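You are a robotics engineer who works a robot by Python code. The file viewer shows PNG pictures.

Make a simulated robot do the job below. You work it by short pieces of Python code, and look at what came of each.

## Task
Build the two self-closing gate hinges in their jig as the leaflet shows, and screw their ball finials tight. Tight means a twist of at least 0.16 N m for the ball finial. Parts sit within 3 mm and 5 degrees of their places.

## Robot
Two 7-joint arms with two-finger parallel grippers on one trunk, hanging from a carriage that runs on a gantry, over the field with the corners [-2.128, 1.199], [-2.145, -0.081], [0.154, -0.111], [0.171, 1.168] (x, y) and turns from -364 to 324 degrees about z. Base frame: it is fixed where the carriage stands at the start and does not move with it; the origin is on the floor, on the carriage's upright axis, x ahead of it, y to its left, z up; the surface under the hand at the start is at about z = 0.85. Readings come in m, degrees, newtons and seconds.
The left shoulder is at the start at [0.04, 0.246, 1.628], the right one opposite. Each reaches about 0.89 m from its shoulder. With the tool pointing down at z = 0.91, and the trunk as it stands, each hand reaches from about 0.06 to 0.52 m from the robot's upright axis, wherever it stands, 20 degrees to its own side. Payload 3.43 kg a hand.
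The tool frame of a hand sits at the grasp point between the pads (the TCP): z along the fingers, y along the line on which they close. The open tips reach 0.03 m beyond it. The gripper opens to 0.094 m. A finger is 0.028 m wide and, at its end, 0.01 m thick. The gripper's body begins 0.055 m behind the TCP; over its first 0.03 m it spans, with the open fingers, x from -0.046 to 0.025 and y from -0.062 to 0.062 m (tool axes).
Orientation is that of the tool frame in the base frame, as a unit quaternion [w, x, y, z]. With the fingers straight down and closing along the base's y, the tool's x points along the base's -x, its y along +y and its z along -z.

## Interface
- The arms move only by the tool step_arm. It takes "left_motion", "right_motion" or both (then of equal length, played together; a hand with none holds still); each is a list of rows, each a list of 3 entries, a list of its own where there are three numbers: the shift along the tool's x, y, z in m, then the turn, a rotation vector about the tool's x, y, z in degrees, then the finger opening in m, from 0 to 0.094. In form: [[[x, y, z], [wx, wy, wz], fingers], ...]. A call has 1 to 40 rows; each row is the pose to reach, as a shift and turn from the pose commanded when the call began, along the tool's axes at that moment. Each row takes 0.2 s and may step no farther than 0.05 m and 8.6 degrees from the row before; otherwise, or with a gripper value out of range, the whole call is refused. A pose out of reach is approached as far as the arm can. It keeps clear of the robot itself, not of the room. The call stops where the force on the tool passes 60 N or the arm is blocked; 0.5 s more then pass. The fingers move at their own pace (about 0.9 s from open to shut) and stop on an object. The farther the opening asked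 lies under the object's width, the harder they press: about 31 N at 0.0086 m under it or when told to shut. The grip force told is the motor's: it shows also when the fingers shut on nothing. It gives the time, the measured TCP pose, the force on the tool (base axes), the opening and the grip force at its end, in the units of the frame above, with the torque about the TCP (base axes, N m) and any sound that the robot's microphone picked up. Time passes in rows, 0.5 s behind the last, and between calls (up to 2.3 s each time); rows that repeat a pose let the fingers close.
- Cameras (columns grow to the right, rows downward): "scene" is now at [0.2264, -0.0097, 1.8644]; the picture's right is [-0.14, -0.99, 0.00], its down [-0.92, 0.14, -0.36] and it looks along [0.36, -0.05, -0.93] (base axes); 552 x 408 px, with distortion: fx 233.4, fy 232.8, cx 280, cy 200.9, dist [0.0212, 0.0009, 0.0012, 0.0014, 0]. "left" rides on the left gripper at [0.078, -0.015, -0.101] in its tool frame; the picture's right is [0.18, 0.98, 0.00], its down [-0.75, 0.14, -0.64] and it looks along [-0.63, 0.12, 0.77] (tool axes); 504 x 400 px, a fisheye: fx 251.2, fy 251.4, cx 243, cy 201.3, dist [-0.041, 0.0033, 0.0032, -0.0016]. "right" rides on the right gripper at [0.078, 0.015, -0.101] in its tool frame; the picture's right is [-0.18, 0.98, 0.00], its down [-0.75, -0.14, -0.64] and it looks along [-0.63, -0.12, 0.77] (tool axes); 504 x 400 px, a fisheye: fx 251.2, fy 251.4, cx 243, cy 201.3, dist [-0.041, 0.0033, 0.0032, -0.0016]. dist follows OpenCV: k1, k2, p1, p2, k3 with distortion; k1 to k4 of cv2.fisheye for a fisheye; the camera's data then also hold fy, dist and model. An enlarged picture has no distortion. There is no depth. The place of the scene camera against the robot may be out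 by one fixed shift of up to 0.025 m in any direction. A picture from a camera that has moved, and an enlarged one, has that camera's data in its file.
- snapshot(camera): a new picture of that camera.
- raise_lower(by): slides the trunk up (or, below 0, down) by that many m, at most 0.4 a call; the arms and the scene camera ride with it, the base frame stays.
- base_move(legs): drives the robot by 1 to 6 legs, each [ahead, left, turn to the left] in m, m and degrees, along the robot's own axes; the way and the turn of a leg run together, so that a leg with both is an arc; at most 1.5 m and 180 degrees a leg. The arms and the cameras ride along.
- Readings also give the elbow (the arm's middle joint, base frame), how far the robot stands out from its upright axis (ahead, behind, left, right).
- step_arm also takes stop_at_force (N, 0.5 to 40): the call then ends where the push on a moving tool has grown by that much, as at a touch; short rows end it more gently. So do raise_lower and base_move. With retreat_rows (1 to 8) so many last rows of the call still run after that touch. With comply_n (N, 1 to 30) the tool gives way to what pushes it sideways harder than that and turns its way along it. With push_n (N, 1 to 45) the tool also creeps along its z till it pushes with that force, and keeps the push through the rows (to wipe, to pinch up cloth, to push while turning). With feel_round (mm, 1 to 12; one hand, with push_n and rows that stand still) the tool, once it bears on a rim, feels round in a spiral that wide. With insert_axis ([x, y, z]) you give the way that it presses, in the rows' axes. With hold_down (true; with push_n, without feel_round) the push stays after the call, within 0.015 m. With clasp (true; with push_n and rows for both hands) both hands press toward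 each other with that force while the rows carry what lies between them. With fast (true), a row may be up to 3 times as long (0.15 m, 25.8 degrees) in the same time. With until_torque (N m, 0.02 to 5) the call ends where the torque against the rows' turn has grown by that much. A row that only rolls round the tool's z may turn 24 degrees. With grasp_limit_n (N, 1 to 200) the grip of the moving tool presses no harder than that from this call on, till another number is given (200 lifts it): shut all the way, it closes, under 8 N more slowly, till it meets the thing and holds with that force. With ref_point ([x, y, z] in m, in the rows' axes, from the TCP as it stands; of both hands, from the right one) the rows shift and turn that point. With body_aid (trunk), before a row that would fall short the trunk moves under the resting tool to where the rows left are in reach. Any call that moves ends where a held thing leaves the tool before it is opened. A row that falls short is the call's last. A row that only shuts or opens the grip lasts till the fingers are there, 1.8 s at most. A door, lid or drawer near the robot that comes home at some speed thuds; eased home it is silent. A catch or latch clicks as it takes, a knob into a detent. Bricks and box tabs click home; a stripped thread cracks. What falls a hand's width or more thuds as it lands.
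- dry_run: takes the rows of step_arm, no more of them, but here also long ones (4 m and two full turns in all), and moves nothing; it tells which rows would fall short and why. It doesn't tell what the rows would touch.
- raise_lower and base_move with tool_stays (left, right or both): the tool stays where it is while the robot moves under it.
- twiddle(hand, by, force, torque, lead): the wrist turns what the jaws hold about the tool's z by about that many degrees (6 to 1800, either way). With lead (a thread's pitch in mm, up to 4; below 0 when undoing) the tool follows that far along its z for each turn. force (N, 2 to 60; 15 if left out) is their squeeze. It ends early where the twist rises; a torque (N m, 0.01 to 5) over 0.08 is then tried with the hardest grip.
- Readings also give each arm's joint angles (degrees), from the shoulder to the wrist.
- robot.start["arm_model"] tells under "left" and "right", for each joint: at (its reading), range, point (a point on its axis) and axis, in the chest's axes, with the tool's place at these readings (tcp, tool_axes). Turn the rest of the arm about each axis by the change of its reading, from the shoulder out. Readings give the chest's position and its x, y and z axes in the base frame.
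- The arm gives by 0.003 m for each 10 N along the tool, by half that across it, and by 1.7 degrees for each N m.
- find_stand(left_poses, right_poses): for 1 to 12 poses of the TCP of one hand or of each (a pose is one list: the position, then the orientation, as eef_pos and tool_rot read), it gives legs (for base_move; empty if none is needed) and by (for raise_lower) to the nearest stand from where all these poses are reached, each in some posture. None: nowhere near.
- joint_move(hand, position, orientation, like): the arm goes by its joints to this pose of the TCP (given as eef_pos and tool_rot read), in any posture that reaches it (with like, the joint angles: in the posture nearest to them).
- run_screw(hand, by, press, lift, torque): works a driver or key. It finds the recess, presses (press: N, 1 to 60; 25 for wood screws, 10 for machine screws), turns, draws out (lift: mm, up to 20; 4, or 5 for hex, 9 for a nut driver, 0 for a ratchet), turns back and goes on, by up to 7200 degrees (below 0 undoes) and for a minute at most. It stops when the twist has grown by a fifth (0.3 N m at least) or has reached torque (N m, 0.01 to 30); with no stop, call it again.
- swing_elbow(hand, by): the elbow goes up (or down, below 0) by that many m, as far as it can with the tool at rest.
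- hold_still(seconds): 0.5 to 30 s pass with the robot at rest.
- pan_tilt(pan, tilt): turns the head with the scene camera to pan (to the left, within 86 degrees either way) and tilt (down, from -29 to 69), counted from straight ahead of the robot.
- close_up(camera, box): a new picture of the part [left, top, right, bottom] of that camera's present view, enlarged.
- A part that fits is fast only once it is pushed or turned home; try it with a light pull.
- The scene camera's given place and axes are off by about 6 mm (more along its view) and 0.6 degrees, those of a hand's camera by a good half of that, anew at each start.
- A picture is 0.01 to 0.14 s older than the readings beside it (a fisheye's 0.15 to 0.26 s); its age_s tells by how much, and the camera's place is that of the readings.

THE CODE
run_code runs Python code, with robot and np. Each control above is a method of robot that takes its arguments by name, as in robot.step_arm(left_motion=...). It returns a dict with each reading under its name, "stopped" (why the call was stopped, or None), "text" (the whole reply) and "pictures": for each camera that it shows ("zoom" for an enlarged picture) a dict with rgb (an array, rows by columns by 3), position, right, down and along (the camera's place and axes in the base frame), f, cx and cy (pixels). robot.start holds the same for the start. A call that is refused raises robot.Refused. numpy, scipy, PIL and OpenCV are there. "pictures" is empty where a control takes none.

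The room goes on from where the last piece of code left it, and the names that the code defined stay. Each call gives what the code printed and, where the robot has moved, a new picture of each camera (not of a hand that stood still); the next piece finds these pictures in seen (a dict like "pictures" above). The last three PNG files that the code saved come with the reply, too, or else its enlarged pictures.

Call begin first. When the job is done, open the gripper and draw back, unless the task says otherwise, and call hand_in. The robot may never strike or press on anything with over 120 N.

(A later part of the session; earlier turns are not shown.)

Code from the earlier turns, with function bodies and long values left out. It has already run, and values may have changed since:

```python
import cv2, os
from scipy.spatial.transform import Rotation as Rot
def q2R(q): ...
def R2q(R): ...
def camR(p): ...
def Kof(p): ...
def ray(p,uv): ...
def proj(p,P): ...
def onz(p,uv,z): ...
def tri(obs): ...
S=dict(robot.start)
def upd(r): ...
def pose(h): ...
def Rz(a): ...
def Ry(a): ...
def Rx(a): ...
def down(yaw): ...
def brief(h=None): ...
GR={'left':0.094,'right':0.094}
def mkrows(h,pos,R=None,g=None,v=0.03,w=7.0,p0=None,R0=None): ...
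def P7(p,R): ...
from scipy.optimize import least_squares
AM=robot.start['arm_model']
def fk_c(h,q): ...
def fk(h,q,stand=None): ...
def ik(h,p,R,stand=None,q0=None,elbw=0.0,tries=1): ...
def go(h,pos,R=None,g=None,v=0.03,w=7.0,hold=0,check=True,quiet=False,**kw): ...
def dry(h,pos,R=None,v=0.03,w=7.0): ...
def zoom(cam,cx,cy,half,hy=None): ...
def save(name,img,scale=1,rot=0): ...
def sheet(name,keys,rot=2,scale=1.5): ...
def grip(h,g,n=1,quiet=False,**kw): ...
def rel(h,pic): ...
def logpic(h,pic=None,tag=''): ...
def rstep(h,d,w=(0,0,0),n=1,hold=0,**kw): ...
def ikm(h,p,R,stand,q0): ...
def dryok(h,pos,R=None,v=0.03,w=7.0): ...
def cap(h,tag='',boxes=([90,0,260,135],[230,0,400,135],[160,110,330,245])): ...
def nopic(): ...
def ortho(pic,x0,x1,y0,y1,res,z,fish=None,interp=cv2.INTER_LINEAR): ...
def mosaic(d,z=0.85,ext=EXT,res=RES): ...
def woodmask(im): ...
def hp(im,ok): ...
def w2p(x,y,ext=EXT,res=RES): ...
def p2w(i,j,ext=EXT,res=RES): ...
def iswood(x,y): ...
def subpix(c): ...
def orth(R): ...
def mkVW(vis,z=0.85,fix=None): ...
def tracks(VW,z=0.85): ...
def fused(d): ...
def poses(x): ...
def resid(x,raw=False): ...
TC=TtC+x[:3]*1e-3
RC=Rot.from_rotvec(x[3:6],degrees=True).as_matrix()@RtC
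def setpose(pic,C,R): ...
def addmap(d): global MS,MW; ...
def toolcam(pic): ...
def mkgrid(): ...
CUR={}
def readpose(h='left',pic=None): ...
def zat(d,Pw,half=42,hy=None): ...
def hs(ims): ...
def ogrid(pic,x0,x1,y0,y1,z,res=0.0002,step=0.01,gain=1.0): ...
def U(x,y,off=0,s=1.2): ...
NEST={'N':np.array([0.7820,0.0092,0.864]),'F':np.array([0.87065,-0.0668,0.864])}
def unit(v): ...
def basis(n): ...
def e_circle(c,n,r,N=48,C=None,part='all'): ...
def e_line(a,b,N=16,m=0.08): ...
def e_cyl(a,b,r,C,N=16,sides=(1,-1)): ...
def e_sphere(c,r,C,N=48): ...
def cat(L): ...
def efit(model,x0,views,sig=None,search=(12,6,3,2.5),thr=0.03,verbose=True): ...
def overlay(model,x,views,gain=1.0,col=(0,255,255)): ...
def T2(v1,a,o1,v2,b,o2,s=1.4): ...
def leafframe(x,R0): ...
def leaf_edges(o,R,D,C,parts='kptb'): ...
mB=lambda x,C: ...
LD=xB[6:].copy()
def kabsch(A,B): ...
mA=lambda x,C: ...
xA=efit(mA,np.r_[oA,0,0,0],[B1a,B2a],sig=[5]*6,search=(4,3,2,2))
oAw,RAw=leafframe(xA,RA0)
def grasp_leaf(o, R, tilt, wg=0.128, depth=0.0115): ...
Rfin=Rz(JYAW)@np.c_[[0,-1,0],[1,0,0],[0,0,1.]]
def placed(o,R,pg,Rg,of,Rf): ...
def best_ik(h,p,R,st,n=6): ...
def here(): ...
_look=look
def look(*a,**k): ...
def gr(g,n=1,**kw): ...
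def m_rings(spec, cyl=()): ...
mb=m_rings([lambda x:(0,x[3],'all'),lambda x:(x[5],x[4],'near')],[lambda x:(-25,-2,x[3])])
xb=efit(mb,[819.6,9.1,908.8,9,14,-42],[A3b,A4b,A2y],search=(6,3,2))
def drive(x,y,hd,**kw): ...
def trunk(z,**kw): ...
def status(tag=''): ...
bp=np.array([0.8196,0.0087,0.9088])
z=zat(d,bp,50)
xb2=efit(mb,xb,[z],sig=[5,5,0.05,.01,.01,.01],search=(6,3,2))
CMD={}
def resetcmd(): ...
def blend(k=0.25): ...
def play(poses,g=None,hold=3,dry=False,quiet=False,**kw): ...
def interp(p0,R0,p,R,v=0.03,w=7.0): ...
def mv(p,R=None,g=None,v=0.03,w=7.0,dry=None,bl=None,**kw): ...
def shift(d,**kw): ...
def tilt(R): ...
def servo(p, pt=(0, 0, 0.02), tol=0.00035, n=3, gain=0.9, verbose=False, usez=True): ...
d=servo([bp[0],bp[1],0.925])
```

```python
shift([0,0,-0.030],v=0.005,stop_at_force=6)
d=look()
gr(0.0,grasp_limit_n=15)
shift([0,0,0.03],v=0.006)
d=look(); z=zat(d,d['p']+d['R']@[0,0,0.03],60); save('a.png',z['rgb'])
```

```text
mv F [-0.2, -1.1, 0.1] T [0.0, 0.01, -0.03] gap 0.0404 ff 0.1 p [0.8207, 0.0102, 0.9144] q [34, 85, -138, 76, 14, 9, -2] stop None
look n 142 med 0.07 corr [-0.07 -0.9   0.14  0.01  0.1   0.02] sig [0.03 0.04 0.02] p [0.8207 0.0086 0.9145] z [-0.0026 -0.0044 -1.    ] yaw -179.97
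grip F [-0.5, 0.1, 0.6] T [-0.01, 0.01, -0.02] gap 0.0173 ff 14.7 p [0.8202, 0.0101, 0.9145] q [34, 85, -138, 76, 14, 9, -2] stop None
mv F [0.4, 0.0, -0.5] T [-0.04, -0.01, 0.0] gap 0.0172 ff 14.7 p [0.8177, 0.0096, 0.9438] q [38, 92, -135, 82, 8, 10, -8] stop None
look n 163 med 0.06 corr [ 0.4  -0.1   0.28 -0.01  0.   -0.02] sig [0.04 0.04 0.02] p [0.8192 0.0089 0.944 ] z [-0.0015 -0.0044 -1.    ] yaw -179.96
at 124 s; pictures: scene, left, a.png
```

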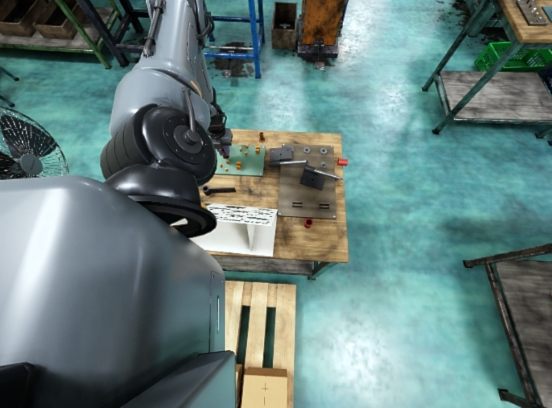

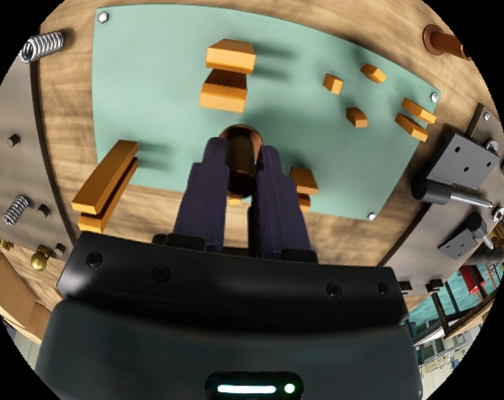

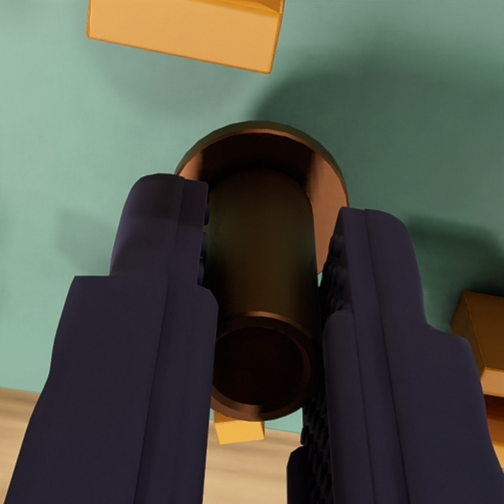

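```python
shift([0,0,0.08])
mv([0.68,-0.16,1.02],down(180))
mv([0.68,-0.16,0.912],down(180))
shift([0,0,-0.014],v=0.002,stop_at_force=3)
d=look()
```

```text
mv F [-0.6, -0.5, -0.6] T [0.03, 0.01, 0.0] gap 0.0172 ff 14.9 p [0.8193, 0.0089, 1.0236] q [30, 108, -118, 95, -3, 11, -17] stop None
mv F [-0.3, -0.3, -1.0] T [-0.01, 0.0, 0.02] gap 0.0172 ff 14.8 p [0.6783, -0.1604, 1.0204] q [34, 102, -97, 119, -28, -15, -2] stop None
mv F [0.0, 0.5, -0.5] T [0.0, -0.02, -0.03] gap 0.0172 ff 14.4 p [0.6794, -0.1577, 0.9131] q [28, 85, -101, 101, -17, -15, -2] stop None
mv F [-0.9, 0.4, 0.9] T [0.0, 0.0, -0.03] gap 0.0172 ff 15.0 p [0.6779, -0.1577, 0.903] q [27, 83, -101, 99, -17, -15, -2] stop stopped in row 8 (left hand): the force on the tool changed by as much as was asked; the commanded pose now lies on the row's line, as far along as the tool got
   !! ["stopped in row 8 (left hand): the force on the tool changed by as much as was asked; the commanded pose now lies on the row's line, as far along as the tool got"]
look n 189 med 0.08 corr [ 0.97 -0.18 -0.01  0.01 -0.04  0.09] sig [0.05 0.03 0.06] p [ 0.6793 -0.1584  0.9028] z [-0.0016  0.0039 -1.    ] yaw -179.97
at 131 s; pictures: scene, left, 393_zoom.png, 394_zoom.png, 395_zoom.png
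```

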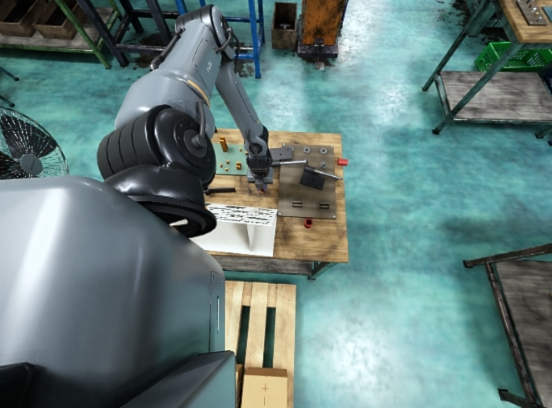

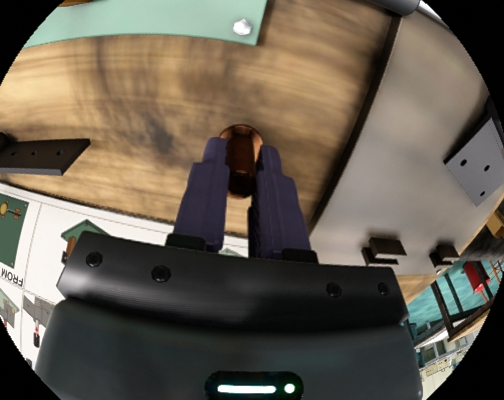

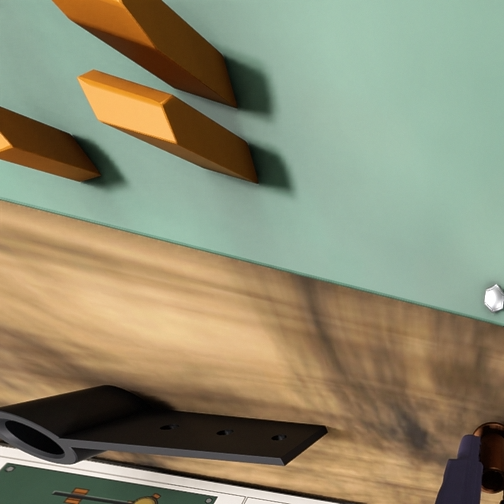

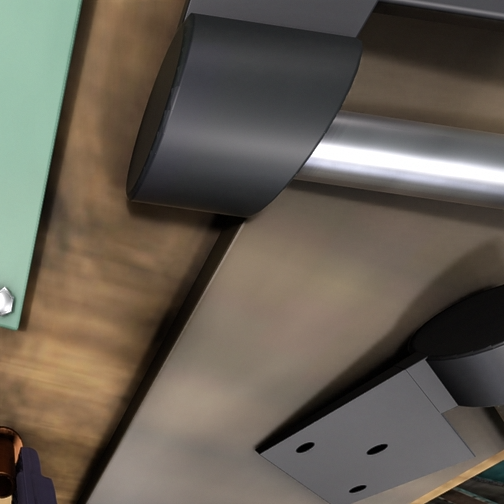

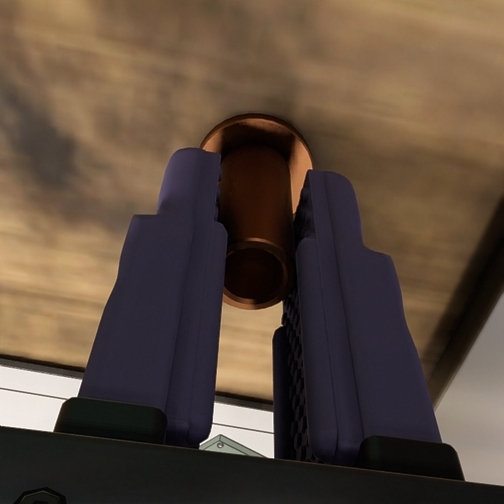

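```python
def look(*a,**k):
    d=_look(*a,**k); CUR['t']=S['time']
    if not os.path.exists('z.png') or True: nopic()
    return d
gr(0.04); shift([0,0,0.05],v=0.01); d=look(); z=zat(d,[0.679,-0.158,0.88],50)
xbush1=efit(mb,[679.3,-158.4,896.7,*xb[3:]],[z],sig=[5,5,0.3,.01,.01,.01],search=(8,4,2))
shift([0,0,0.10])
def pathcheck(poses,st,q0):
    q=np.array(q0,float)
    for p,R in poses:
        q,e,el=ikm('left',p,R,st,q); print('  ',p.round(3),R[:,2].round(2),q.round(0).astype(int),round(e,2),el.round(2))
st=(0.152,-0.10,-88,1.42)
gA=grasp_leaf(oAw,RAw,40); print(gA)
def upright_path(o,R,g,n=4,lift=0.004):
    w=R[:,2]; ax=unit(np.cross(w,[0,0,1])); ang=np.arccos(w[2]); piv=o-0.0145*np.cross(ax,w); out=[]
    for i in range(n+1):
        D=Rot.from_rotvec(ax*ang*i/n).as_matrix(); out.append((piv+D@(g[0]-piv)+[0,0,lift],D@g[1]))
    return out
up=upright_path(oAw,RAw,gA); pA=placed(oAw,RAw,*gA,NEST['F']+[0,0,0.04],Rfin)
pathcheck(up+interp(up[-1][0]+[0,0,0.05],up[-1][1],*pA,v=0.1,w=25),st,[60,45,-120,40,-70,25,70])
```

```text
grip F [-0.5, -0.1, 0.1] T [-0.01, 0.01, 0.03] gap 0.04 ff 0.0 p [0.6779, -0.1578, 0.903] q [27, 83, -101, 99, -17, -15, -2] stop None
mv F [0.5, 0.4, 0.0] T [-0.02, -0.01, 0.03] gap 0.04 ff 0.0 p [0.6788, -0.1602, 0.9519] q [29, 91, -99, 108, -21, -16, -2] stop None
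look n 267 med 0.09 corr [ 0.3   0.31  0.85  0.01 -0.01  0.08] sig [0.06 0.03 0.06] p [ 0.6795 -0.1593  0.9518] z [-0.0018  0.0042 -1.    ] yaw -179.98
fit [ 678.23 -158.78  896.36    8.77   14.52  -42.86] sd [0.07 0.02 0.17 0.01 0.01 0.01] n 92 / 92 med px 0.59 inl 0.70
mv F [-0.3, 1.0, 0.4] T [-0.02, -0.01, -0.04] gap 0.04 ff 0.0 p [0.6787, -0.1582, 1.0512] q [31, 107, -92, 123, -31, -14, 0] stop None
(array([ 0.7451, -0.4676,  0.8977]), array([[ 0.2137,  0.9606,  0.178 ],
       [ 0.7381, -0.2781,  0.6148],
       [ 0.64  ,  0.    , -0.7684]]))
   [ 0.745 -0.468  0.902] [ 0.18  0.61 -0.77] [  64   27 -146   20  -77   39   71] 1.37 [ 0.55 -0.39  1.26]
   [ 0.752 -0.445  0.952] [ 0.08  0.29 -0.95] [  76   64 -113   68  -72    3   78] 0.0 [ 0.7  -0.29  1.37]
   [ 0.763 -0.406  0.989] [-0.02 -0.09 -1.  ] [ 11  91 -44  93 -52   1  74] 0.0 [ 0.74 -0.14  1.41]
   [ 0.777 -0.356  1.007] [-0.13 -0.44 -0.89] [  9 108 -74 102   2  14  79] 0.0 [ 0.73 -0.12  1.5 ]
   [ 0.793 -0.304  1.005] [-0.21 -0.74 -0.64] [ -1 100 -92  89  54  21  87] 0.0 [ 0.74 -0.12  1.45]
   [ 0.807 -0.244  1.052] [ 0.1  -0.76 -0.64] [   8  109 -110  104   60    3   94] 0.0 [ 0.73 -0.1   1.5 ]
   [ 0.822 -0.183  1.048] [ 0.4  -0.65 -0.64] [   6  107 -116  109   68  -17  103] 0.0 [ 0.73 -0.1   1.49]
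   [ 0.837 -0.123  1.045] [ 0.63 -0.44 -0.64] [  -4  105 -113  113   70  -36  117] 0.0 [ 0.73 -0.11  1.48]
   [ 0.852 -0.063  1.041] [ 0.75 -0.15 -0.64] [ -10  106 -107  116   53  -52  144] 0.0 [ 0.73 -0.12  1.49]
at 135 s; pictures: scene, left, z.png
```

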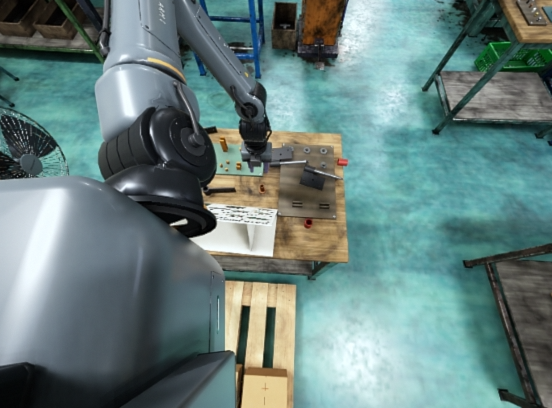

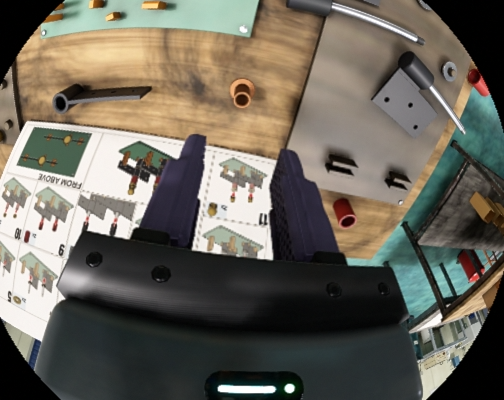

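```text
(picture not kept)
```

```python
_drive=drive; _trunk=trunk
def drive(*a,**k):
    r=_drive(*a,**k); resetcmd(); return r
def trunk(*a,**k):
    r=_trunk(*a,**k); resetcmd(); return r
mv([0.76,-0.15,1.15],down(-110),g=0.03)
drive(0.152,-0.10,-105); trunk(1.41)
gA=grasp_leaf(oAw,RAw,35)
mv(gA[0]+[0,0,0.10],gA[1]); brief('left')
```

```text
mv F [-0.3, -0.5, -1.0] T [0.02, -0.01, -0.03] gap 0.0301 ff 0.1 p [0.7592, -0.1502, 1.1496] q [42, 121, -86, 120, -45, 2, 62] stop None
stand [0.1522, -0.099, -104.8] [0.1497, -0.0984, 1.5043]
drive F [-0.3, -0.8, 0.5] T [-0.02, -0.02, 0.03] gap 0.0301 ff 0.1 p [0.6867, -0.3913, 1.1501] q [42, 121, -86, 120, -45, 2, 62] stop None
chest [0.1489, -0.0984, 1.4098]
trunk F [0.4, -0.4, 0.4] T [-0.04, 0.02, -0.01] gap 0.0301 ff 0.1 p [0.6857, -0.3897, 1.0563] q [42, 121, -87, 120, -45, 2, 62] stop None
mv F [0.0, -0.4, 0.6] T [-0.04, -0.03, -0.01] gap 0.0301 ff 0.1 p [0.7443, -0.4663, 0.9985] q [-66, 122, -7, 79, -51, 34, 98] stop None
left p [ 0.7443 -0.4663  0.9985] z [ 0.159  0.546 -0.823] yaw -106.5 F [0.0, -0.4, 0.6] T [-0.04, -0.03, -0.01] gap 0.0301 ff 0.1 
   q [-66.4, 122.5, -7.3, 79.0, -51.4, 33.9, 97.7] elb [0.6108, -0.4456, 1.4522] stopped None
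at 146 s; pictures: scene, right, left
```

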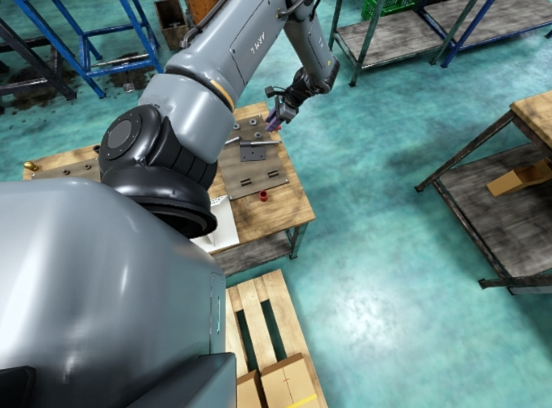

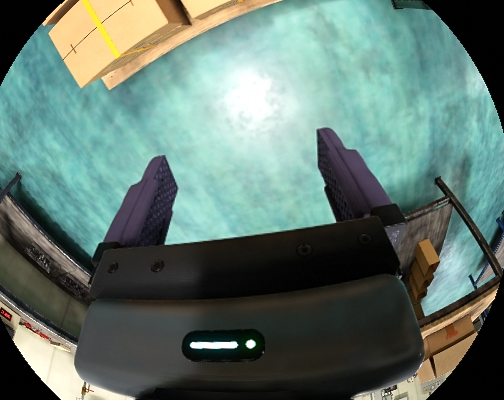

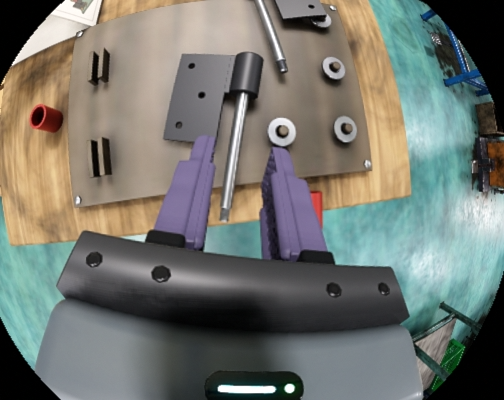

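```python
mv(gA[0]+[0,0,0.035],gA[1],v=0.015)
d=look(); z=zat(d,oAw+RAw@[0.03,0,0.07],95)
x_=efit(mA,xA,[z],sig=[3,3,.3,.5,.5,1],search=(4,3,2,2)); print(xA.round(2))
save('a.png',overlay(mA,x_,[z]),1.3)
```

```text
Traceback (most recent call last):
  File "code42", line 2, in <module>
    mv(gA[0]+[0,0,0.035],gA[1],v=0.015)
    ~~^^^^^^^^^^^^^^^^^^^^^^^^^^^^^^^^^
  File "code37", line 32, in mv
    return play(ps,g=g,dry=dry,**kw)
  File "code37", line 14, in play
    if not t.startswith('every row is in reach'): raise RuntimeError('DRY '+t)
                                                  ^^^^^^^^^^^^^^^^^^^^^^^^^^^^
RuntimeError: DRY left hand would fall short: row 1, 2, 3, 4, 5 (row 1: joint 1 at its end (1 is at the shoulder); short by 0.012 m and 0.0 degrees; another posture of the arm reaches the last pose; with body_aid the robot looks for a place from which the rows are in reach)
at 146 s; pictures: scene
```

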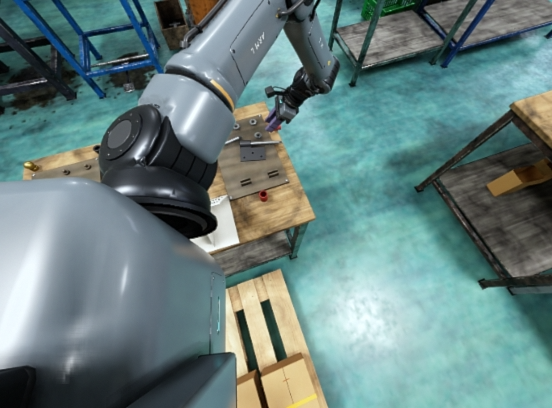

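```python
r=upd(robot.swing_elbow(hand='left',by=-0.10)); status(); print(S['left_elbow'])
def stnow(): 
    c=S['chest position']; return (c[0],c[1],S['robot x, y, heading'][2],c[2])
def family(p,R,st=None):
    st=st or stnow(); rg=np.array(AM['left']['range']); seen_=[]
    for q0 in ([50,60,-80,70,-50,0,60],[-30,60,0,60,-50,0,60],[20,20,20,60,0,-80,0]):
      for ez in (-0.02,-0.07,-0.12,-0.17,-0.22):
        def f(q):
            pp,RR,pts=fk('left',q,st); return np.r_[(pp-p)*100,Rot.from_matrix(R.T@RR).as_rotvec()*20,(pts[3][2]-st[3]-ez)*10]
        s=least_squares(f,np.array(q0,float),bounds=(rg[:,0],rg[:,1]),max_nfev=80)
        if np.linalg.norm(s.fun[:6])<0.03 and all(np.abs(s.x-a).max()>4 for a in seen_):
            seen_.append(s.x); print('  ',s.x.round(0).astype(int),fk('left',s.x,st)[2][3].round(2))
family(*gA)
```

```text
F [-0.1, 0.6, 0.5] T [0.0, 0.0, -0.03] gap 0.0301 ff 0.0 p [0.7442, -0.4663, 0.9985] q [-66, 122, -7, 79, -51, 34, 98] stop None
   !! ['left hand out of reach, approached as far as the arm can: row 1']
[0.6108, -0.4456, 1.4522]
   [  75   60 -147   56  -60   29   88] [ 0.61 -0.44  1.34]
   [ 47  64 -90  43 -83   2  69] [ 0.62 -0.4   1.29]
at 146 s; pictures: scene
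```

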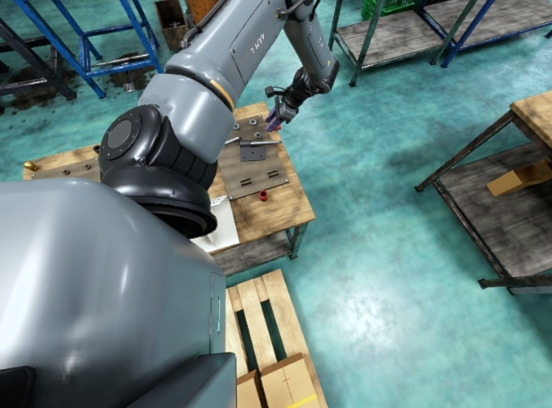

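```python
resetcmd()
mv(gA[0]+[0,0.02,0.19],gA[1])
trunk(1.44)
def jm(p,R,like):
    r=upd(robot.joint_move(hand='left',position=[float(a) for a in p],orientation=R2q(R),like=[float(a) for a in like])); status('jm'); print(S['left_elbow']); CMD['p']=np.array(p,float); CMD['R']=R; return r
family(gA[0]+[0,0.0,0.14],gA[1]); print(); family(*gA)
```

```text
mv F [0.0, 0.2, -0.3] T [0.01, 0.02, 0.01] gap 0.0301 ff 0.1 p [0.7461, -0.4462, 1.089] q [-41, 124, -24, 90, -59, 34, 94] stop None
chest [0.1503, -0.0975, 1.4379]
trunk F [-0.1, 0.2, -0.5] T [0.02, 0.01, 0.01] gap 0.0301 ff 0.1 p [0.7455, -0.4471, 1.1192] q [-41, 125, -24, 91, -59, 34, 94] stop None
   [  98   75 -142   70  -84   12   80] [ 0.66 -0.39  1.43]

   [  59   58 -124   43  -68   23   78] [ 0.6  -0.43  1.32]
   [ 39  56 -71  27 -84  -9  58] [ 0.6  -0.4   1.28]
   [ 15  43  29  28 -83 -90  32] [ 0.59 -0.35  1.22]
at 149 s; pictures: scene, right, left
```

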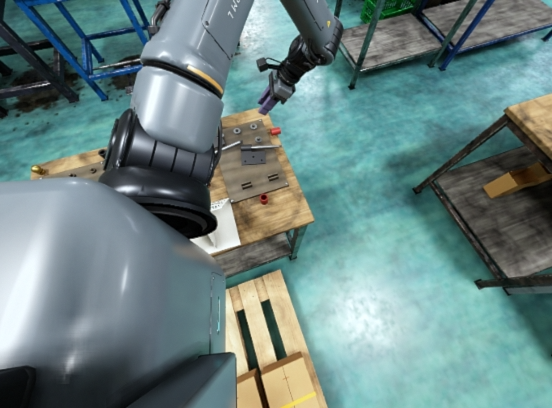

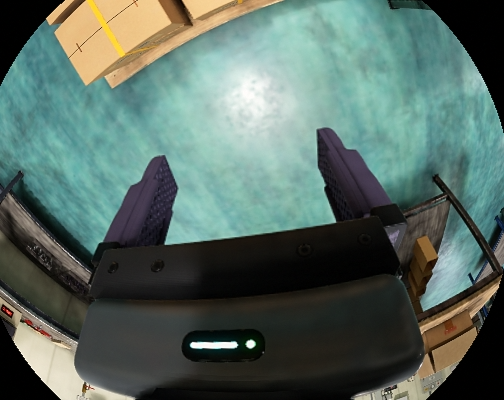

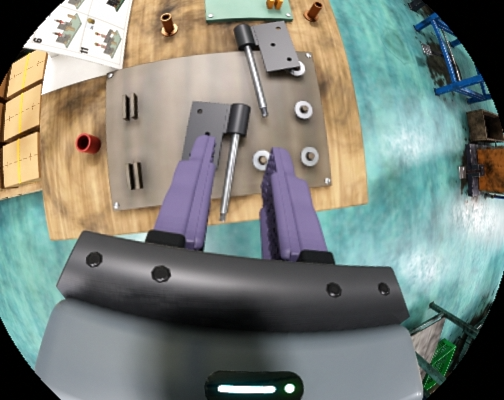

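```python
jm(gA[0]+[0,0.02,0.13],gA[1],[80,72,-125,68,-78,15,80])
def drylist(poses):
    p0,R0=CMD['p'],CMD['R']
    rows=[[(R0.T@(np.array(p)-p0)).tolist(),Rot.from_matrix(R0.T@R).as_rotvec(degrees=True).tolist(),float(GR['left'])] for p,R in poses]
    t=robot.dry_run(left_motion=rows)['text']; print(t.split('\n')[0]); return t.startswith('every row is in reach')
drylist(interp(CMD['p'],CMD['R'],*gA)+upright_path(oAw,RAw,gA,n=15))
```

```text
jm F [-0.2, 0.4, -0.5] T [-0.01, 0.0, -0.02] gap 0.0301 ff 0.0 p [0.7712, -0.3242, 1.0169] q [34, 97, -86, 81, -74, 19, 87] stop stopped (right hand): the arm was blocked (arm near the robot's body); the commanded pose is now the measured one
   !! ['stops so far: 1', "stopped (right hand): the arm was blocked (arm near the robot's body); the commanded pose is now the measured one"]
[0.709, -0.2797, 1.4449]
left hand would fall short: row 18, 19, 20, 21 (row 18: joint 3, 5 at its end (1 is at the shoulder); short by 0.008 m and 3.0 degrees; another posture of the arm reaches the last pose; with body_aid the robot looks for a place from which the rows are in reach)
at 152 s; pictures: scene, left
```

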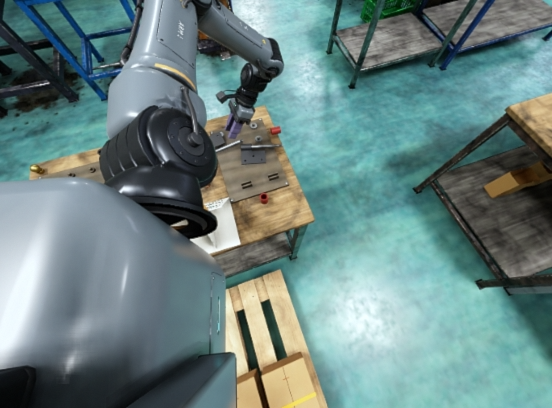

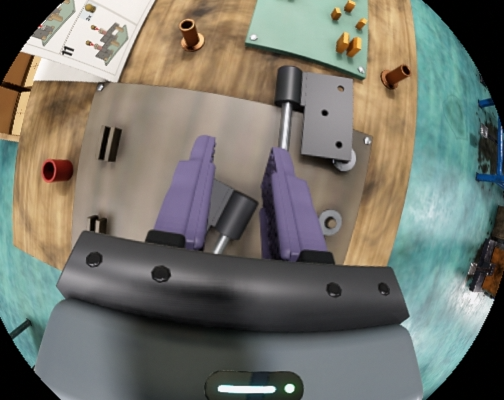

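```python
print(S['text']); resetcmd()
drylist(interp(CMD['p'],CMD['R'],gA[0]+[0,0,0.06],gA[1])+interp(gA[0]+[0,0,0.06],gA[1],*gA)+upright_path(oAw,RAw,gA,n=15))
```

```text
time: 152.3
left_eef_pos: [0.7712, -0.3242, 1.0169]
left_tool_rot: [-0.233, 0.669, 0.685, 0.168]
left_contact_force: [-0.2, 0.4, -0.5]
left_torque: [-0.01, 0.0, -0.02]
left_finger_gap: 0.0301
left_finger_force: 0.0
left_joint angles: [34.1, 97.4, -86.1, 81.0, -73.5, 19.2, 86.7]
left_elbow: [0.709, -0.2797, 1.4449]
right_eef_pos: [-0.3216, -0.4746, 0.9751]
right_tool_rot: [0.001, 0.793, 0.609, 0.0]
right_contact_force: [0.3, -0.4, -0.6]
right_torque: [0.03, -0.04, 0.0]
right_finger_gap: 0.0939
right_finger_force: 0.1
right_joint angles: [12.4, 9.6, 0.6, 89.8, 37.3, -105.4, -38.9]
right_elbow: [-0.1796, -0.1592, 1.1138]
trunk travel left (down, up): [-0.586, 0.195]
robot x, y, heading: [0.1523, -0.0989, -104.8]
stands out: [0.538, 0.094, 0.758, 0.421]
chest position: [0.1497, -0.0985, 1.4326]
chest axes: [[-0.2593, -0.9658, 0.0001], [0.9658, -0.2593, -0.0002], [0.0002, 0.0, 1.0]]
head pan, tilt: [85.1, 66.0]
stops so far: 1
stopped (right hand): the arm was blocked (arm near the robot's body); the commanded pose is now the measured one
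every row is in reach
at 152 s; pictures: scene
```

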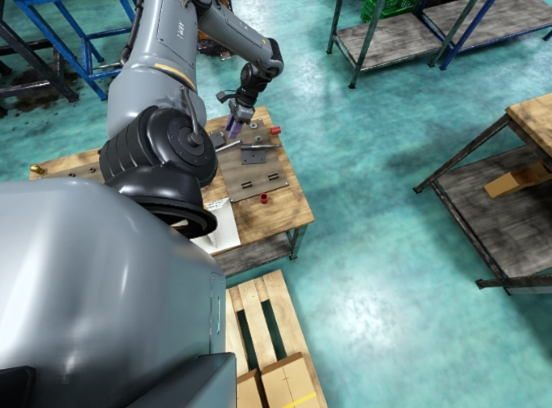

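```python
mv(gA[0]+[0,0,0.07],gA[1])
mv(gA[0]+[0,0,0.035],gA[1],v=0.015,bl=True)
d=look(); z=zat(d,oAw+RAw@[0.03,0,0.07],95)
x_=efit(mA,xA,[z],sig=[3,3,.3,.5,.5,1],search=(4,3,2,2)); print(xA.round(2))
save('a.png',overlay(mA,x_,[z]),1.3)
```

```text
mv F [-0.8, 0.3, -0.4] T [0.0, 0.0, -0.01] gap 0.0301 ff 0.1 p [0.7445, -0.4673, 0.9666] q [63, 72, -107, 58, -83, 7, 76] stop None
   !! ['stops so far: 1']
mv F [0.1, 0.3, 0.2] T [0.05, -0.02, 0.01] gap 0.0301 ff 0.0 p [0.7435, -0.4658, 0.9329] q [61, 67, -112, 53, -77, 12, 76] stop None
   !! ['stops so far: 1']
look n 207 med 0.09 corr [ 0.67  1.55  1.   -0.05  0.01  0.02] sig [0.06 0.03 0.03] p [ 0.7445 -0.465   0.934 ] z [ 0.1587  0.5495 -0.8203] yaw -106.23
fit [ 783.63 -335.65  878.85   -1.77    6.92   -0.76] sd [0.06 0.09 0.21 0.19 0.16 0.05] n 91 / 128 med px 0.17 inl 0.87
[ 783.31 -335.76  878.28   -2.61    6.97   -0.68]
at 156 s; pictures: scene, left, z.png, a.png
```

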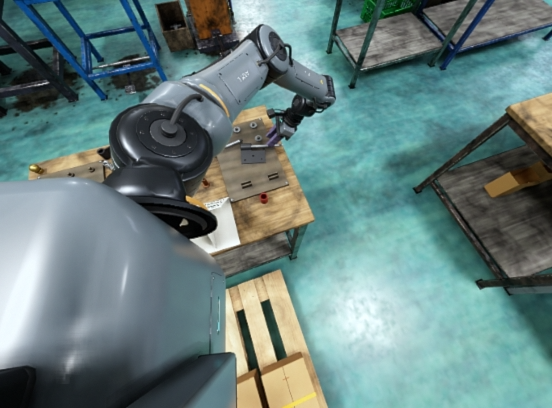

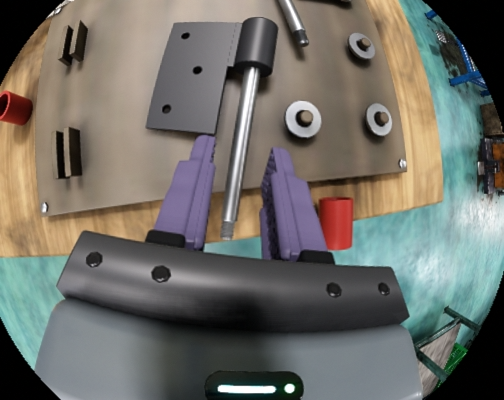

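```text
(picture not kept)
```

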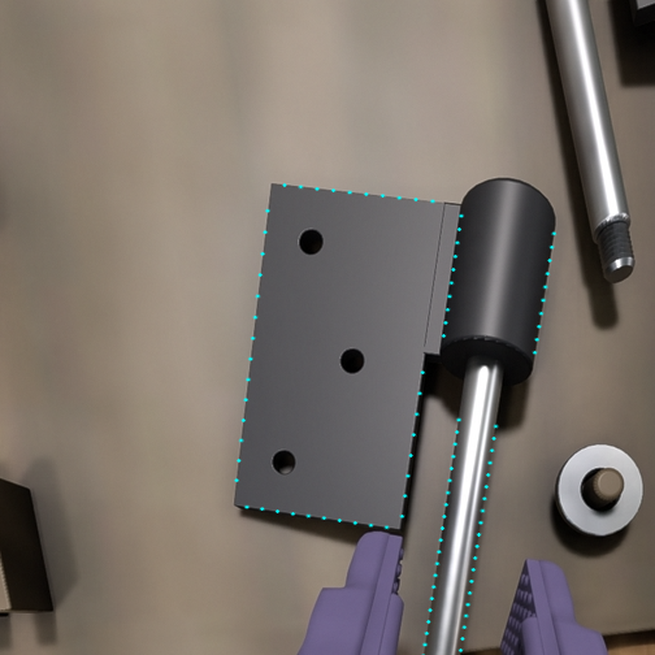

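```python
def status(tag=''):
    print(tag,'F',S['left_contact_force'],'T',S['left_torque'],'gap',S['left_finger_gap'],'ff',S['left_finger_force'],'p',S['left_eef_pos'],'q',np.round(S['left_joint angles']).astype(int).tolist(),'STOP '+S['stopped'][:95] if S['stopped'] else '')
    extra=[l for l in S['text'].split('\n') if l.strip() and not l.startswith(('time','left_','right_','trunk travel','robot x','stands out','chest','head pan','at ','left joints allow','stops so far','stopped'))]
    if extra: print('   !!',extra)
RS1=zoom('left',335,222,42); setpose(RS1,d['position'],camR(d)); W1=zoom('left',345,90,70); setpose(W1,d['position'],camR(d))
servo(gA[0]+[0,0,0.035],pt=(0,0,0),tol=0.0006,n=1)
shift([0,0,-0.027],v=0.005,stop_at_force=6)
servo(gA[0]+[0,0,0.008],pt=(0,0,0),tol=0.0005,n=2)
shift([0,0,-0.008],v=0.002,stop_at_force=4)
d=look(); print((d['p']-gA[0])*1e3)
```

```text
err [ 0.77 -2.1  -0.76] z [ 0.1587  0.5495 -0.8203] n 207
  err [-0.4  -0.87  0.31] z [ 0.1588  0.549  -0.8206] n 203
mv F [0.4, 0.3, -0.4] T [0.0, 0.0, -0.03] gap 0.0301 ff 0.0 p [0.7455, -0.4686, 0.904] q [56, 61, -113, 45, -74, 15, 74] 
  err [-0.29 -0.25  0.16] z [ 0.1581  0.549  -0.8208] n 125
mv F [-0.2, 0.2, -0.4] T [0.0, 0.0, -0.02] gap 0.0301 ff 0.1 p [0.7454, -0.4679, 0.8987] q [55, 60, -113, 43, -74, 16, 74] 
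look n 103 med 0.08 corr [ 0.15  1.22  0.95 -0.04 -0.02  0.01] sig [0.1  0.04 0.04] p [ 0.7456 -0.4664  0.8992] z [ 0.1585  0.5491 -0.8206] yaw -106.27
[0.2992 0.6297 0.9488]
at 160 s; pictures: scene, left, z.png
```

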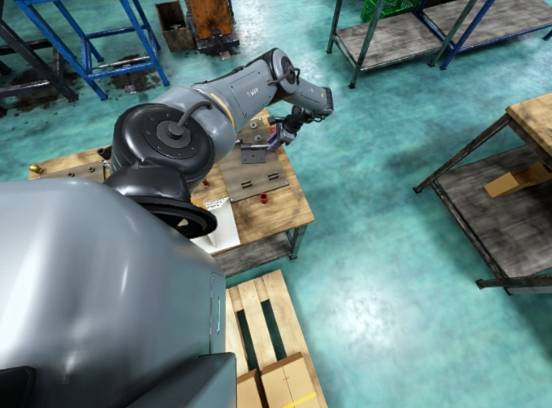

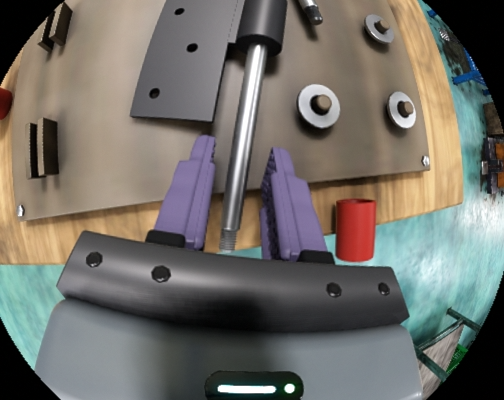

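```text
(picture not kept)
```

```python
shift([0,0,-0.002],v=0.002,stop_at_force=4)
gr(0.0,grasp_limit_n=200)
def leaf_in_hand(o,R,box=(110,0,310,140),search=(6,4,3,2),sig=[5,5,5,4,4,4],parts='kpb',name='a.png',d=None):
    # o,R: guess in the tool frame
    if d is None: z=robot.close_up(camera='left',box=list(box))['pictures']['zoom']
    zt=setpose(dict(z),TC,RC)
    m=lambda x,C: leaf_edges(*leafframe(x,R),LD,C,parts)
    x=efit(m,np.r_[o*1e3,0,0,0],[zt],sig=sig,search=search); save(name,overlay(m,x,[zt]),1.3)
    return leafframe(x,R)
d=look(); oh=d['R'].T@(oAw-d['p']); Rh=d['R'].T@RAw; print(oh*1e3)
oh,Rh=leaf_in_hand(oh,Rh,name='b.png')
upA=upright_path(oAw,RAw,(CMD['p'],CMD['R']),n=30,lift=0.002)
play(upA[0:5]); r=upd(robot.hold_still(seconds=1.0)); status()
oh2,Rh2=leaf_in_hand(oh,Rh,search=(12,8,4,2))
```

```text
mv F [0.1, 0.4, 0.3] T [0.01, 0.01, 0.0] gap 0.0301 ff 0.0 p [0.744, -0.468, 0.8971] q [55, 60, -113, 42, -73, 17, 74] 
grip F [-0.2, -0.4, -0.5] T [0.02, -0.01, 0.05] gap 0.0117 ff 31.0 p [0.744, -0.468, 0.8971] q [55, 60, -113, 42, -73, 17, 74] 
look n 82 med 0.08 corr [ 0.91  2.19  1.24 -0.07 -0.04  0.02] sig [0.11 0.04 0.04] p [ 0.7457 -0.4666  0.8973] z [ 0.1571  0.5493 -0.8207] yaw -106.15
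[100.8787  -0.0629  93.3677]
fit [101.55   0.24  92.68  -0.09   0.69  -0.1 ] sd [0.12 0.07 0.21 0.16 0.12 0.13] n 93 / 110 med px 0.12 inl 0.89
mv F [0.4, -0.2, -4.3] T [-0.28, 0.06, -0.01] gap 0.0117 ff 31.2 p [0.7466, -0.4602, 0.9251] q [58, 79, -106, 68, -65, 7, 80] 
 F [0.4, -0.1, -4.7] T [-0.36, 0.09, -0.01] gap 0.0117 ff 31.1 p [0.7467, -0.4601, 0.9251] q [57, 79, -106, 68, -65, 7, 80] 
fit [101.29   0.63  93.13   0.19   0.02   0.35] sd [0.1  0.06 0.19 0.14 0.12 0.12] n 88 / 110 med px 0.16 inl 0.88
at 165 s; pictures: scene, left, z.png, b.png, a.png
```

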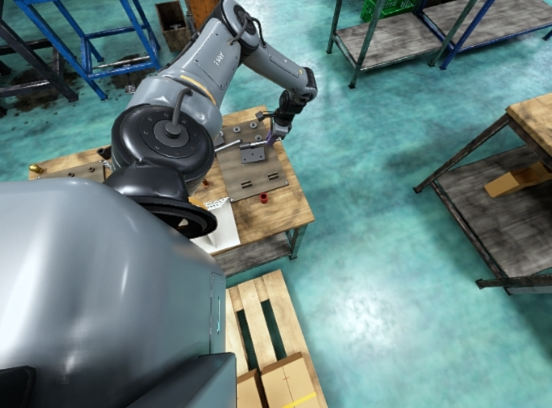

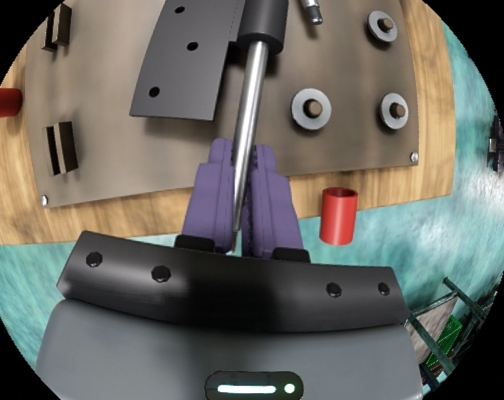

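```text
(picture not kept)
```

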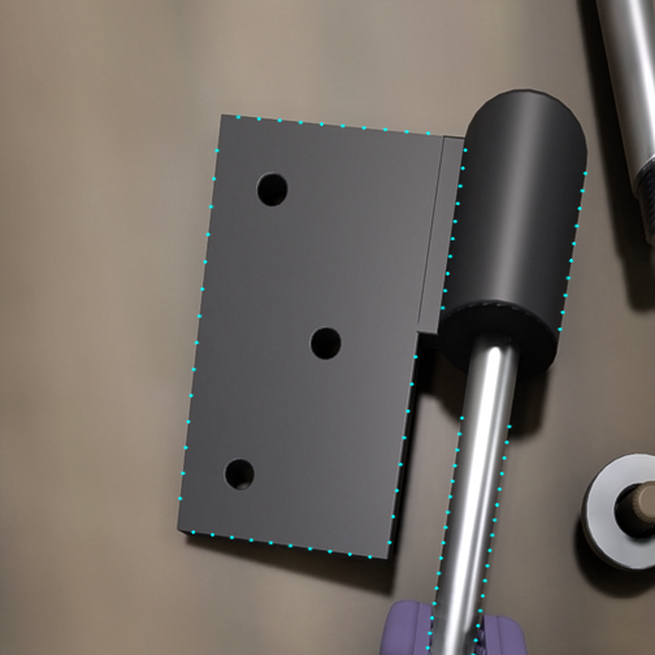

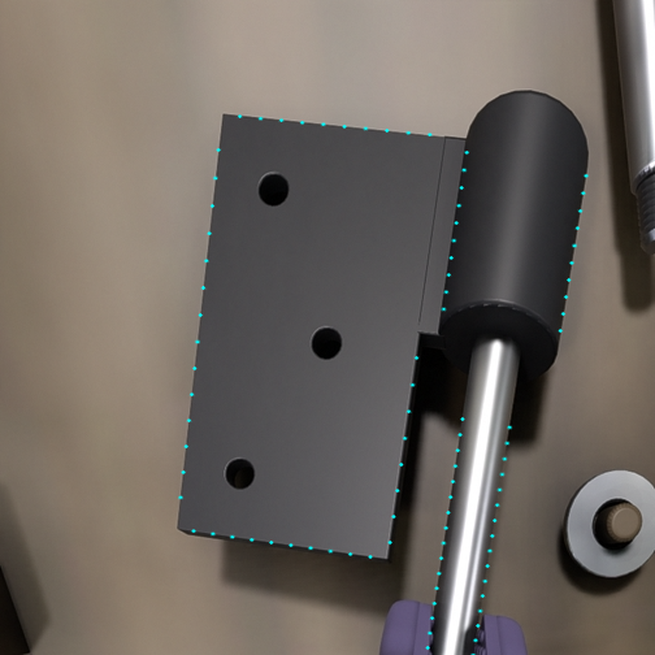

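```python
path=[(p+np.array([-0.02,-0.005,0.005])*min(1,(i+1)/12),R) for i,(p,R) in enumerate(upA[5:])]
play(path,dry=True)
oh3,Rh3=leaf_in_hand(oh2,Rh2,search=(12,8,4,2))
d=look(); ow=d['p']+d['R']@oh3; Rw=d['R']@Rh3; print(ow,Rw)
```

```text
mv F [1.2, -0.3, -5.7] T [0.06, -0.11, 0.0] gap 0.0117 ff 30.9 p [0.7659, -0.3278, 1.0126] q [78, 134, -144, 96, 12, 31, 61] STOP stopped in row 25 (right hand): the arm was blocked (arm near the robot's body); the commanded 
Traceback (most recent call last):
  File "code50", line 3, in <module>
    play(path,dry=True)
    ~~~~^^^^^^^^^^^^^^^
  File "code37", line 20, in play
    if r['stopped'] and not any(k in kw for k in('stop_at_force','until_torque','feel_round')): raise RuntimeError('stopped '+str(r['stopped']))
                                                                                                ^^^^^^^^^^^^^^^^^^^^^^^^^^^^^^^^^^^^^^^^^^^^^^^^
RuntimeError: stopped stopped in row 25 (right hand): the arm was blocked (arm near the robot's body); the commanded pose is now the measured one
at 170 s; pictures: scene, left
```

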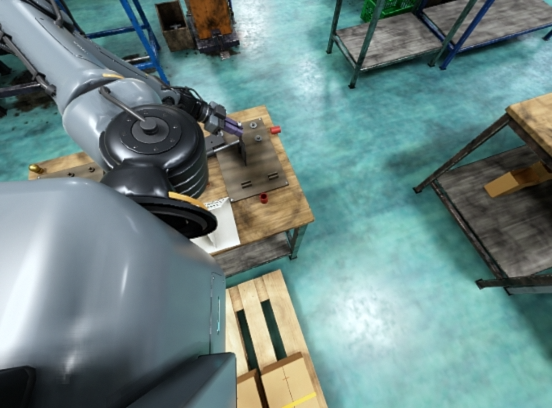

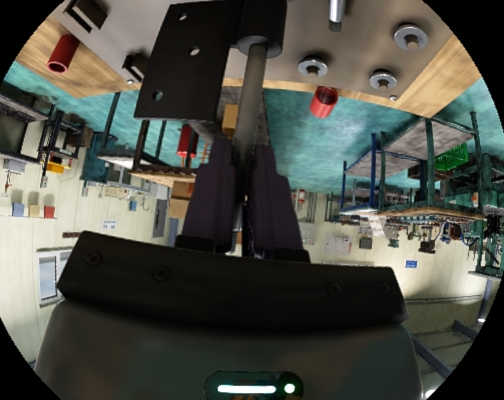

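```python
print(S['text'])
oh3,Rh3=leaf_in_hand(oh2,Rh2,search=(12,8,4,2))
p,R=here(); ow=p+R@oh3; Rw=R@Rh3; print(ow,Rw)
pr,Rr=pose('right'); Rc=np.array(S['chest axes']).T
print(Rc.T@(pr-S['chest position']))
tgt=pr+Rc@np.array([0.0,-0.10,0.05]); print(robot.dry_run(right_motion=mkrows('right',tgt))['text'])
```

```text
time: 170.5
left_eef_pos: [0.7659, -0.3278, 1.0126]
left_tool_rot: [0.241, 0.733, 0.551, -0.317]
left_contact_force: [1.2, -0.3, -5.7]
left_torque: [0.06, -0.11, 0.0]
left_finger_gap: 0.0117
left_finger_force: 30.9
left_joint angles: [78.1, 134.1, -143.5, 95.8, 12.2, 31.4, 60.8]
left_elbow: [0.68, -0.0558, 1.4528]
right_eef_pos: [-0.3221, -0.4733, 0.9748]
right_tool_rot: [0.001, 0.793, 0.609, 0.0]
right_contact_force: [-0.3, 0.2, 0.0]
right_torque: [0.0, 0.05, -0.01]
right_finger_gap: 0.0939
right_finger_force: 0.1
right_joint angles: [12.5, 9.9, 0.4, 90.0, 37.3, -105.9, -38.8]
right_elbow: [-0.1828, -0.1569, 1.1101]
left joints allow a turn about the tool's z of: [230.0, -120.0]
trunk travel left (down, up): [-0.584, 0.197]
robot x, y, heading: [0.1522, -0.099, -104.8]
stands out: [0.538, 0.264, 0.709, 0.421]
chest position: [0.1492, -0.0977, 1.4311]
chest axes: [[-0.2593, -0.9658, -0.0002], [0.9658, -0.2593, -0.0005], [0.0004, -0.0003, 1.0]]
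head pan, tilt: [85.1, 66.0]
stops so far: 2
stopped in row 25 (right hand): the arm was blocked (arm near the robot's body); the commanded pose is now the measured one
fit [105.01  -1.4   87.86  -4.28   3.42  -4.19] sd [0.09 0.07 0.19 0.17 0.17 0.12] n 65 / 110 med px 0.13 inl 0.75
[ 0.7677 -0.3208  0.8761] [[-0.999   0.0058 -0.0439]
 [ 0.0033 -0.9787 -0.2054]
 [-0.0441 -0.2054  0.9777]]
[ 0.4851 -0.3576 -0.4564]
every row is in reach
at 170 s; pictures: scene, a.png
```

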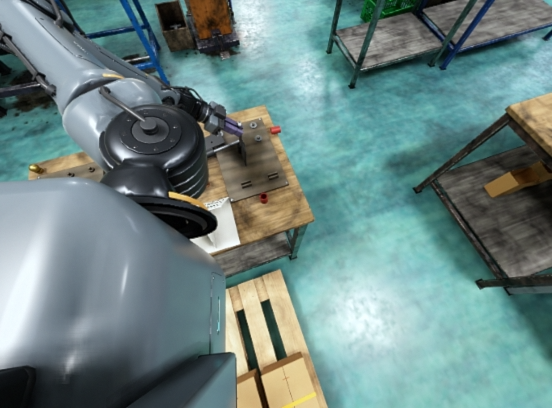

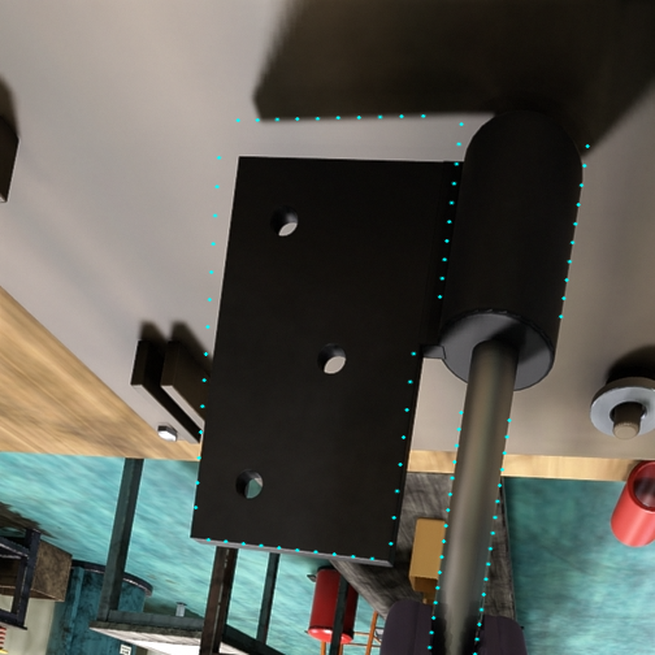

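```python
def pnp(z,obj,uv,o,R,extra=None):
    obj=np.array(obj,float)*1e-3; uv=np.array(uv,float)
    def f(x):
        oo,RR=leafframe(x,R); r=(proj(z,oo+obj@RR.T)-uv).ravel()
        return r if extra is None else np.r_[r,extra(oo,RR)]
    s=least_squares(f,np.r_[o*1e3,0,0,0]); print('pnp',s.x.round(2),'rms',np.sqrt(np.mean(s.fun**2)).round(2)); return leafframe(s.x,R)
z=setpose(dict(robot.close_up(camera='left',box=[110,0,310,140])['pictures']['zoom']),TC,RC)
sg=np.sign((TC-oh2)@Rh2[:,1])*2.5
o4,R4=pnp(z,[[75.2,sg,0],[75.2,sg,99.2],[19.2,sg,99.2],[60,sg,15.3],[42.2,sg,49.6],[60,sg,84]],[U(*a,0,1.3) for a in[(239,157),(191,537),(388,559),(285,221),(331,358),(250,484)]],oh2,Rh2,extra=lambda oo,RR:[(oo+RR[:,2]*0.12)[1]*3e3,(oo+RR[:,2]*0.14)[1]*3e3])
oh3,Rh3=leaf_in_hand(o4,R4,search=(4,3,2))
print(Rot.from_matrix(Rh2.T@Rh3).as_rotvec(degrees=True),(oh3+Rh3[:,2]*0.128)*1e3,(oh2+Rh2[:,2]*0.128)*1e3)
p,R=here(); ow=p+R@oh3; Rw=R@Rh3; print(ow,Rw)
r=upd(robot.step_arm(right_motion=mkrows('right',tgt,g=0.094))); brief('right')
```

```text
pnp [98.69  0.46 98.09 -3.27 -2.18 -2.35] rms 0.46
fit [98.62  0.83 97.34  0.04  0.11  0.18] sd [0.1  0.07 0.2  0.14 0.12 0.11] n 82 / 110 med px 0.21 inl 0.82
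[ 2.0394 -0.3326  3.8991] [-4.3918  0.1391 21.3615] [-4.3868  0.171  20.9119]
[ 0.7667 -0.3322  0.8743] [[-0.9986 -0.0334 -0.0401]
 [ 0.0376 -0.9933 -0.109 ]
 [-0.0362 -0.1104  0.9932]]
right p [-0.4197 -0.4477  1.0238] z [ 0.003 -0.    -1.   ] yaw -105.0 F [0.4, -0.4, -0.1] T [-0.01, 0.03, -0.02] gap 0.0939 ff 0.0 
   q [16.9, 15.5, 11.5, 88.1, 32.4, -111.3, -46.4] elb [-0.2233, -0.1699, 1.1302] stopped None
at 172 s; pictures: scene, right, a.png
```

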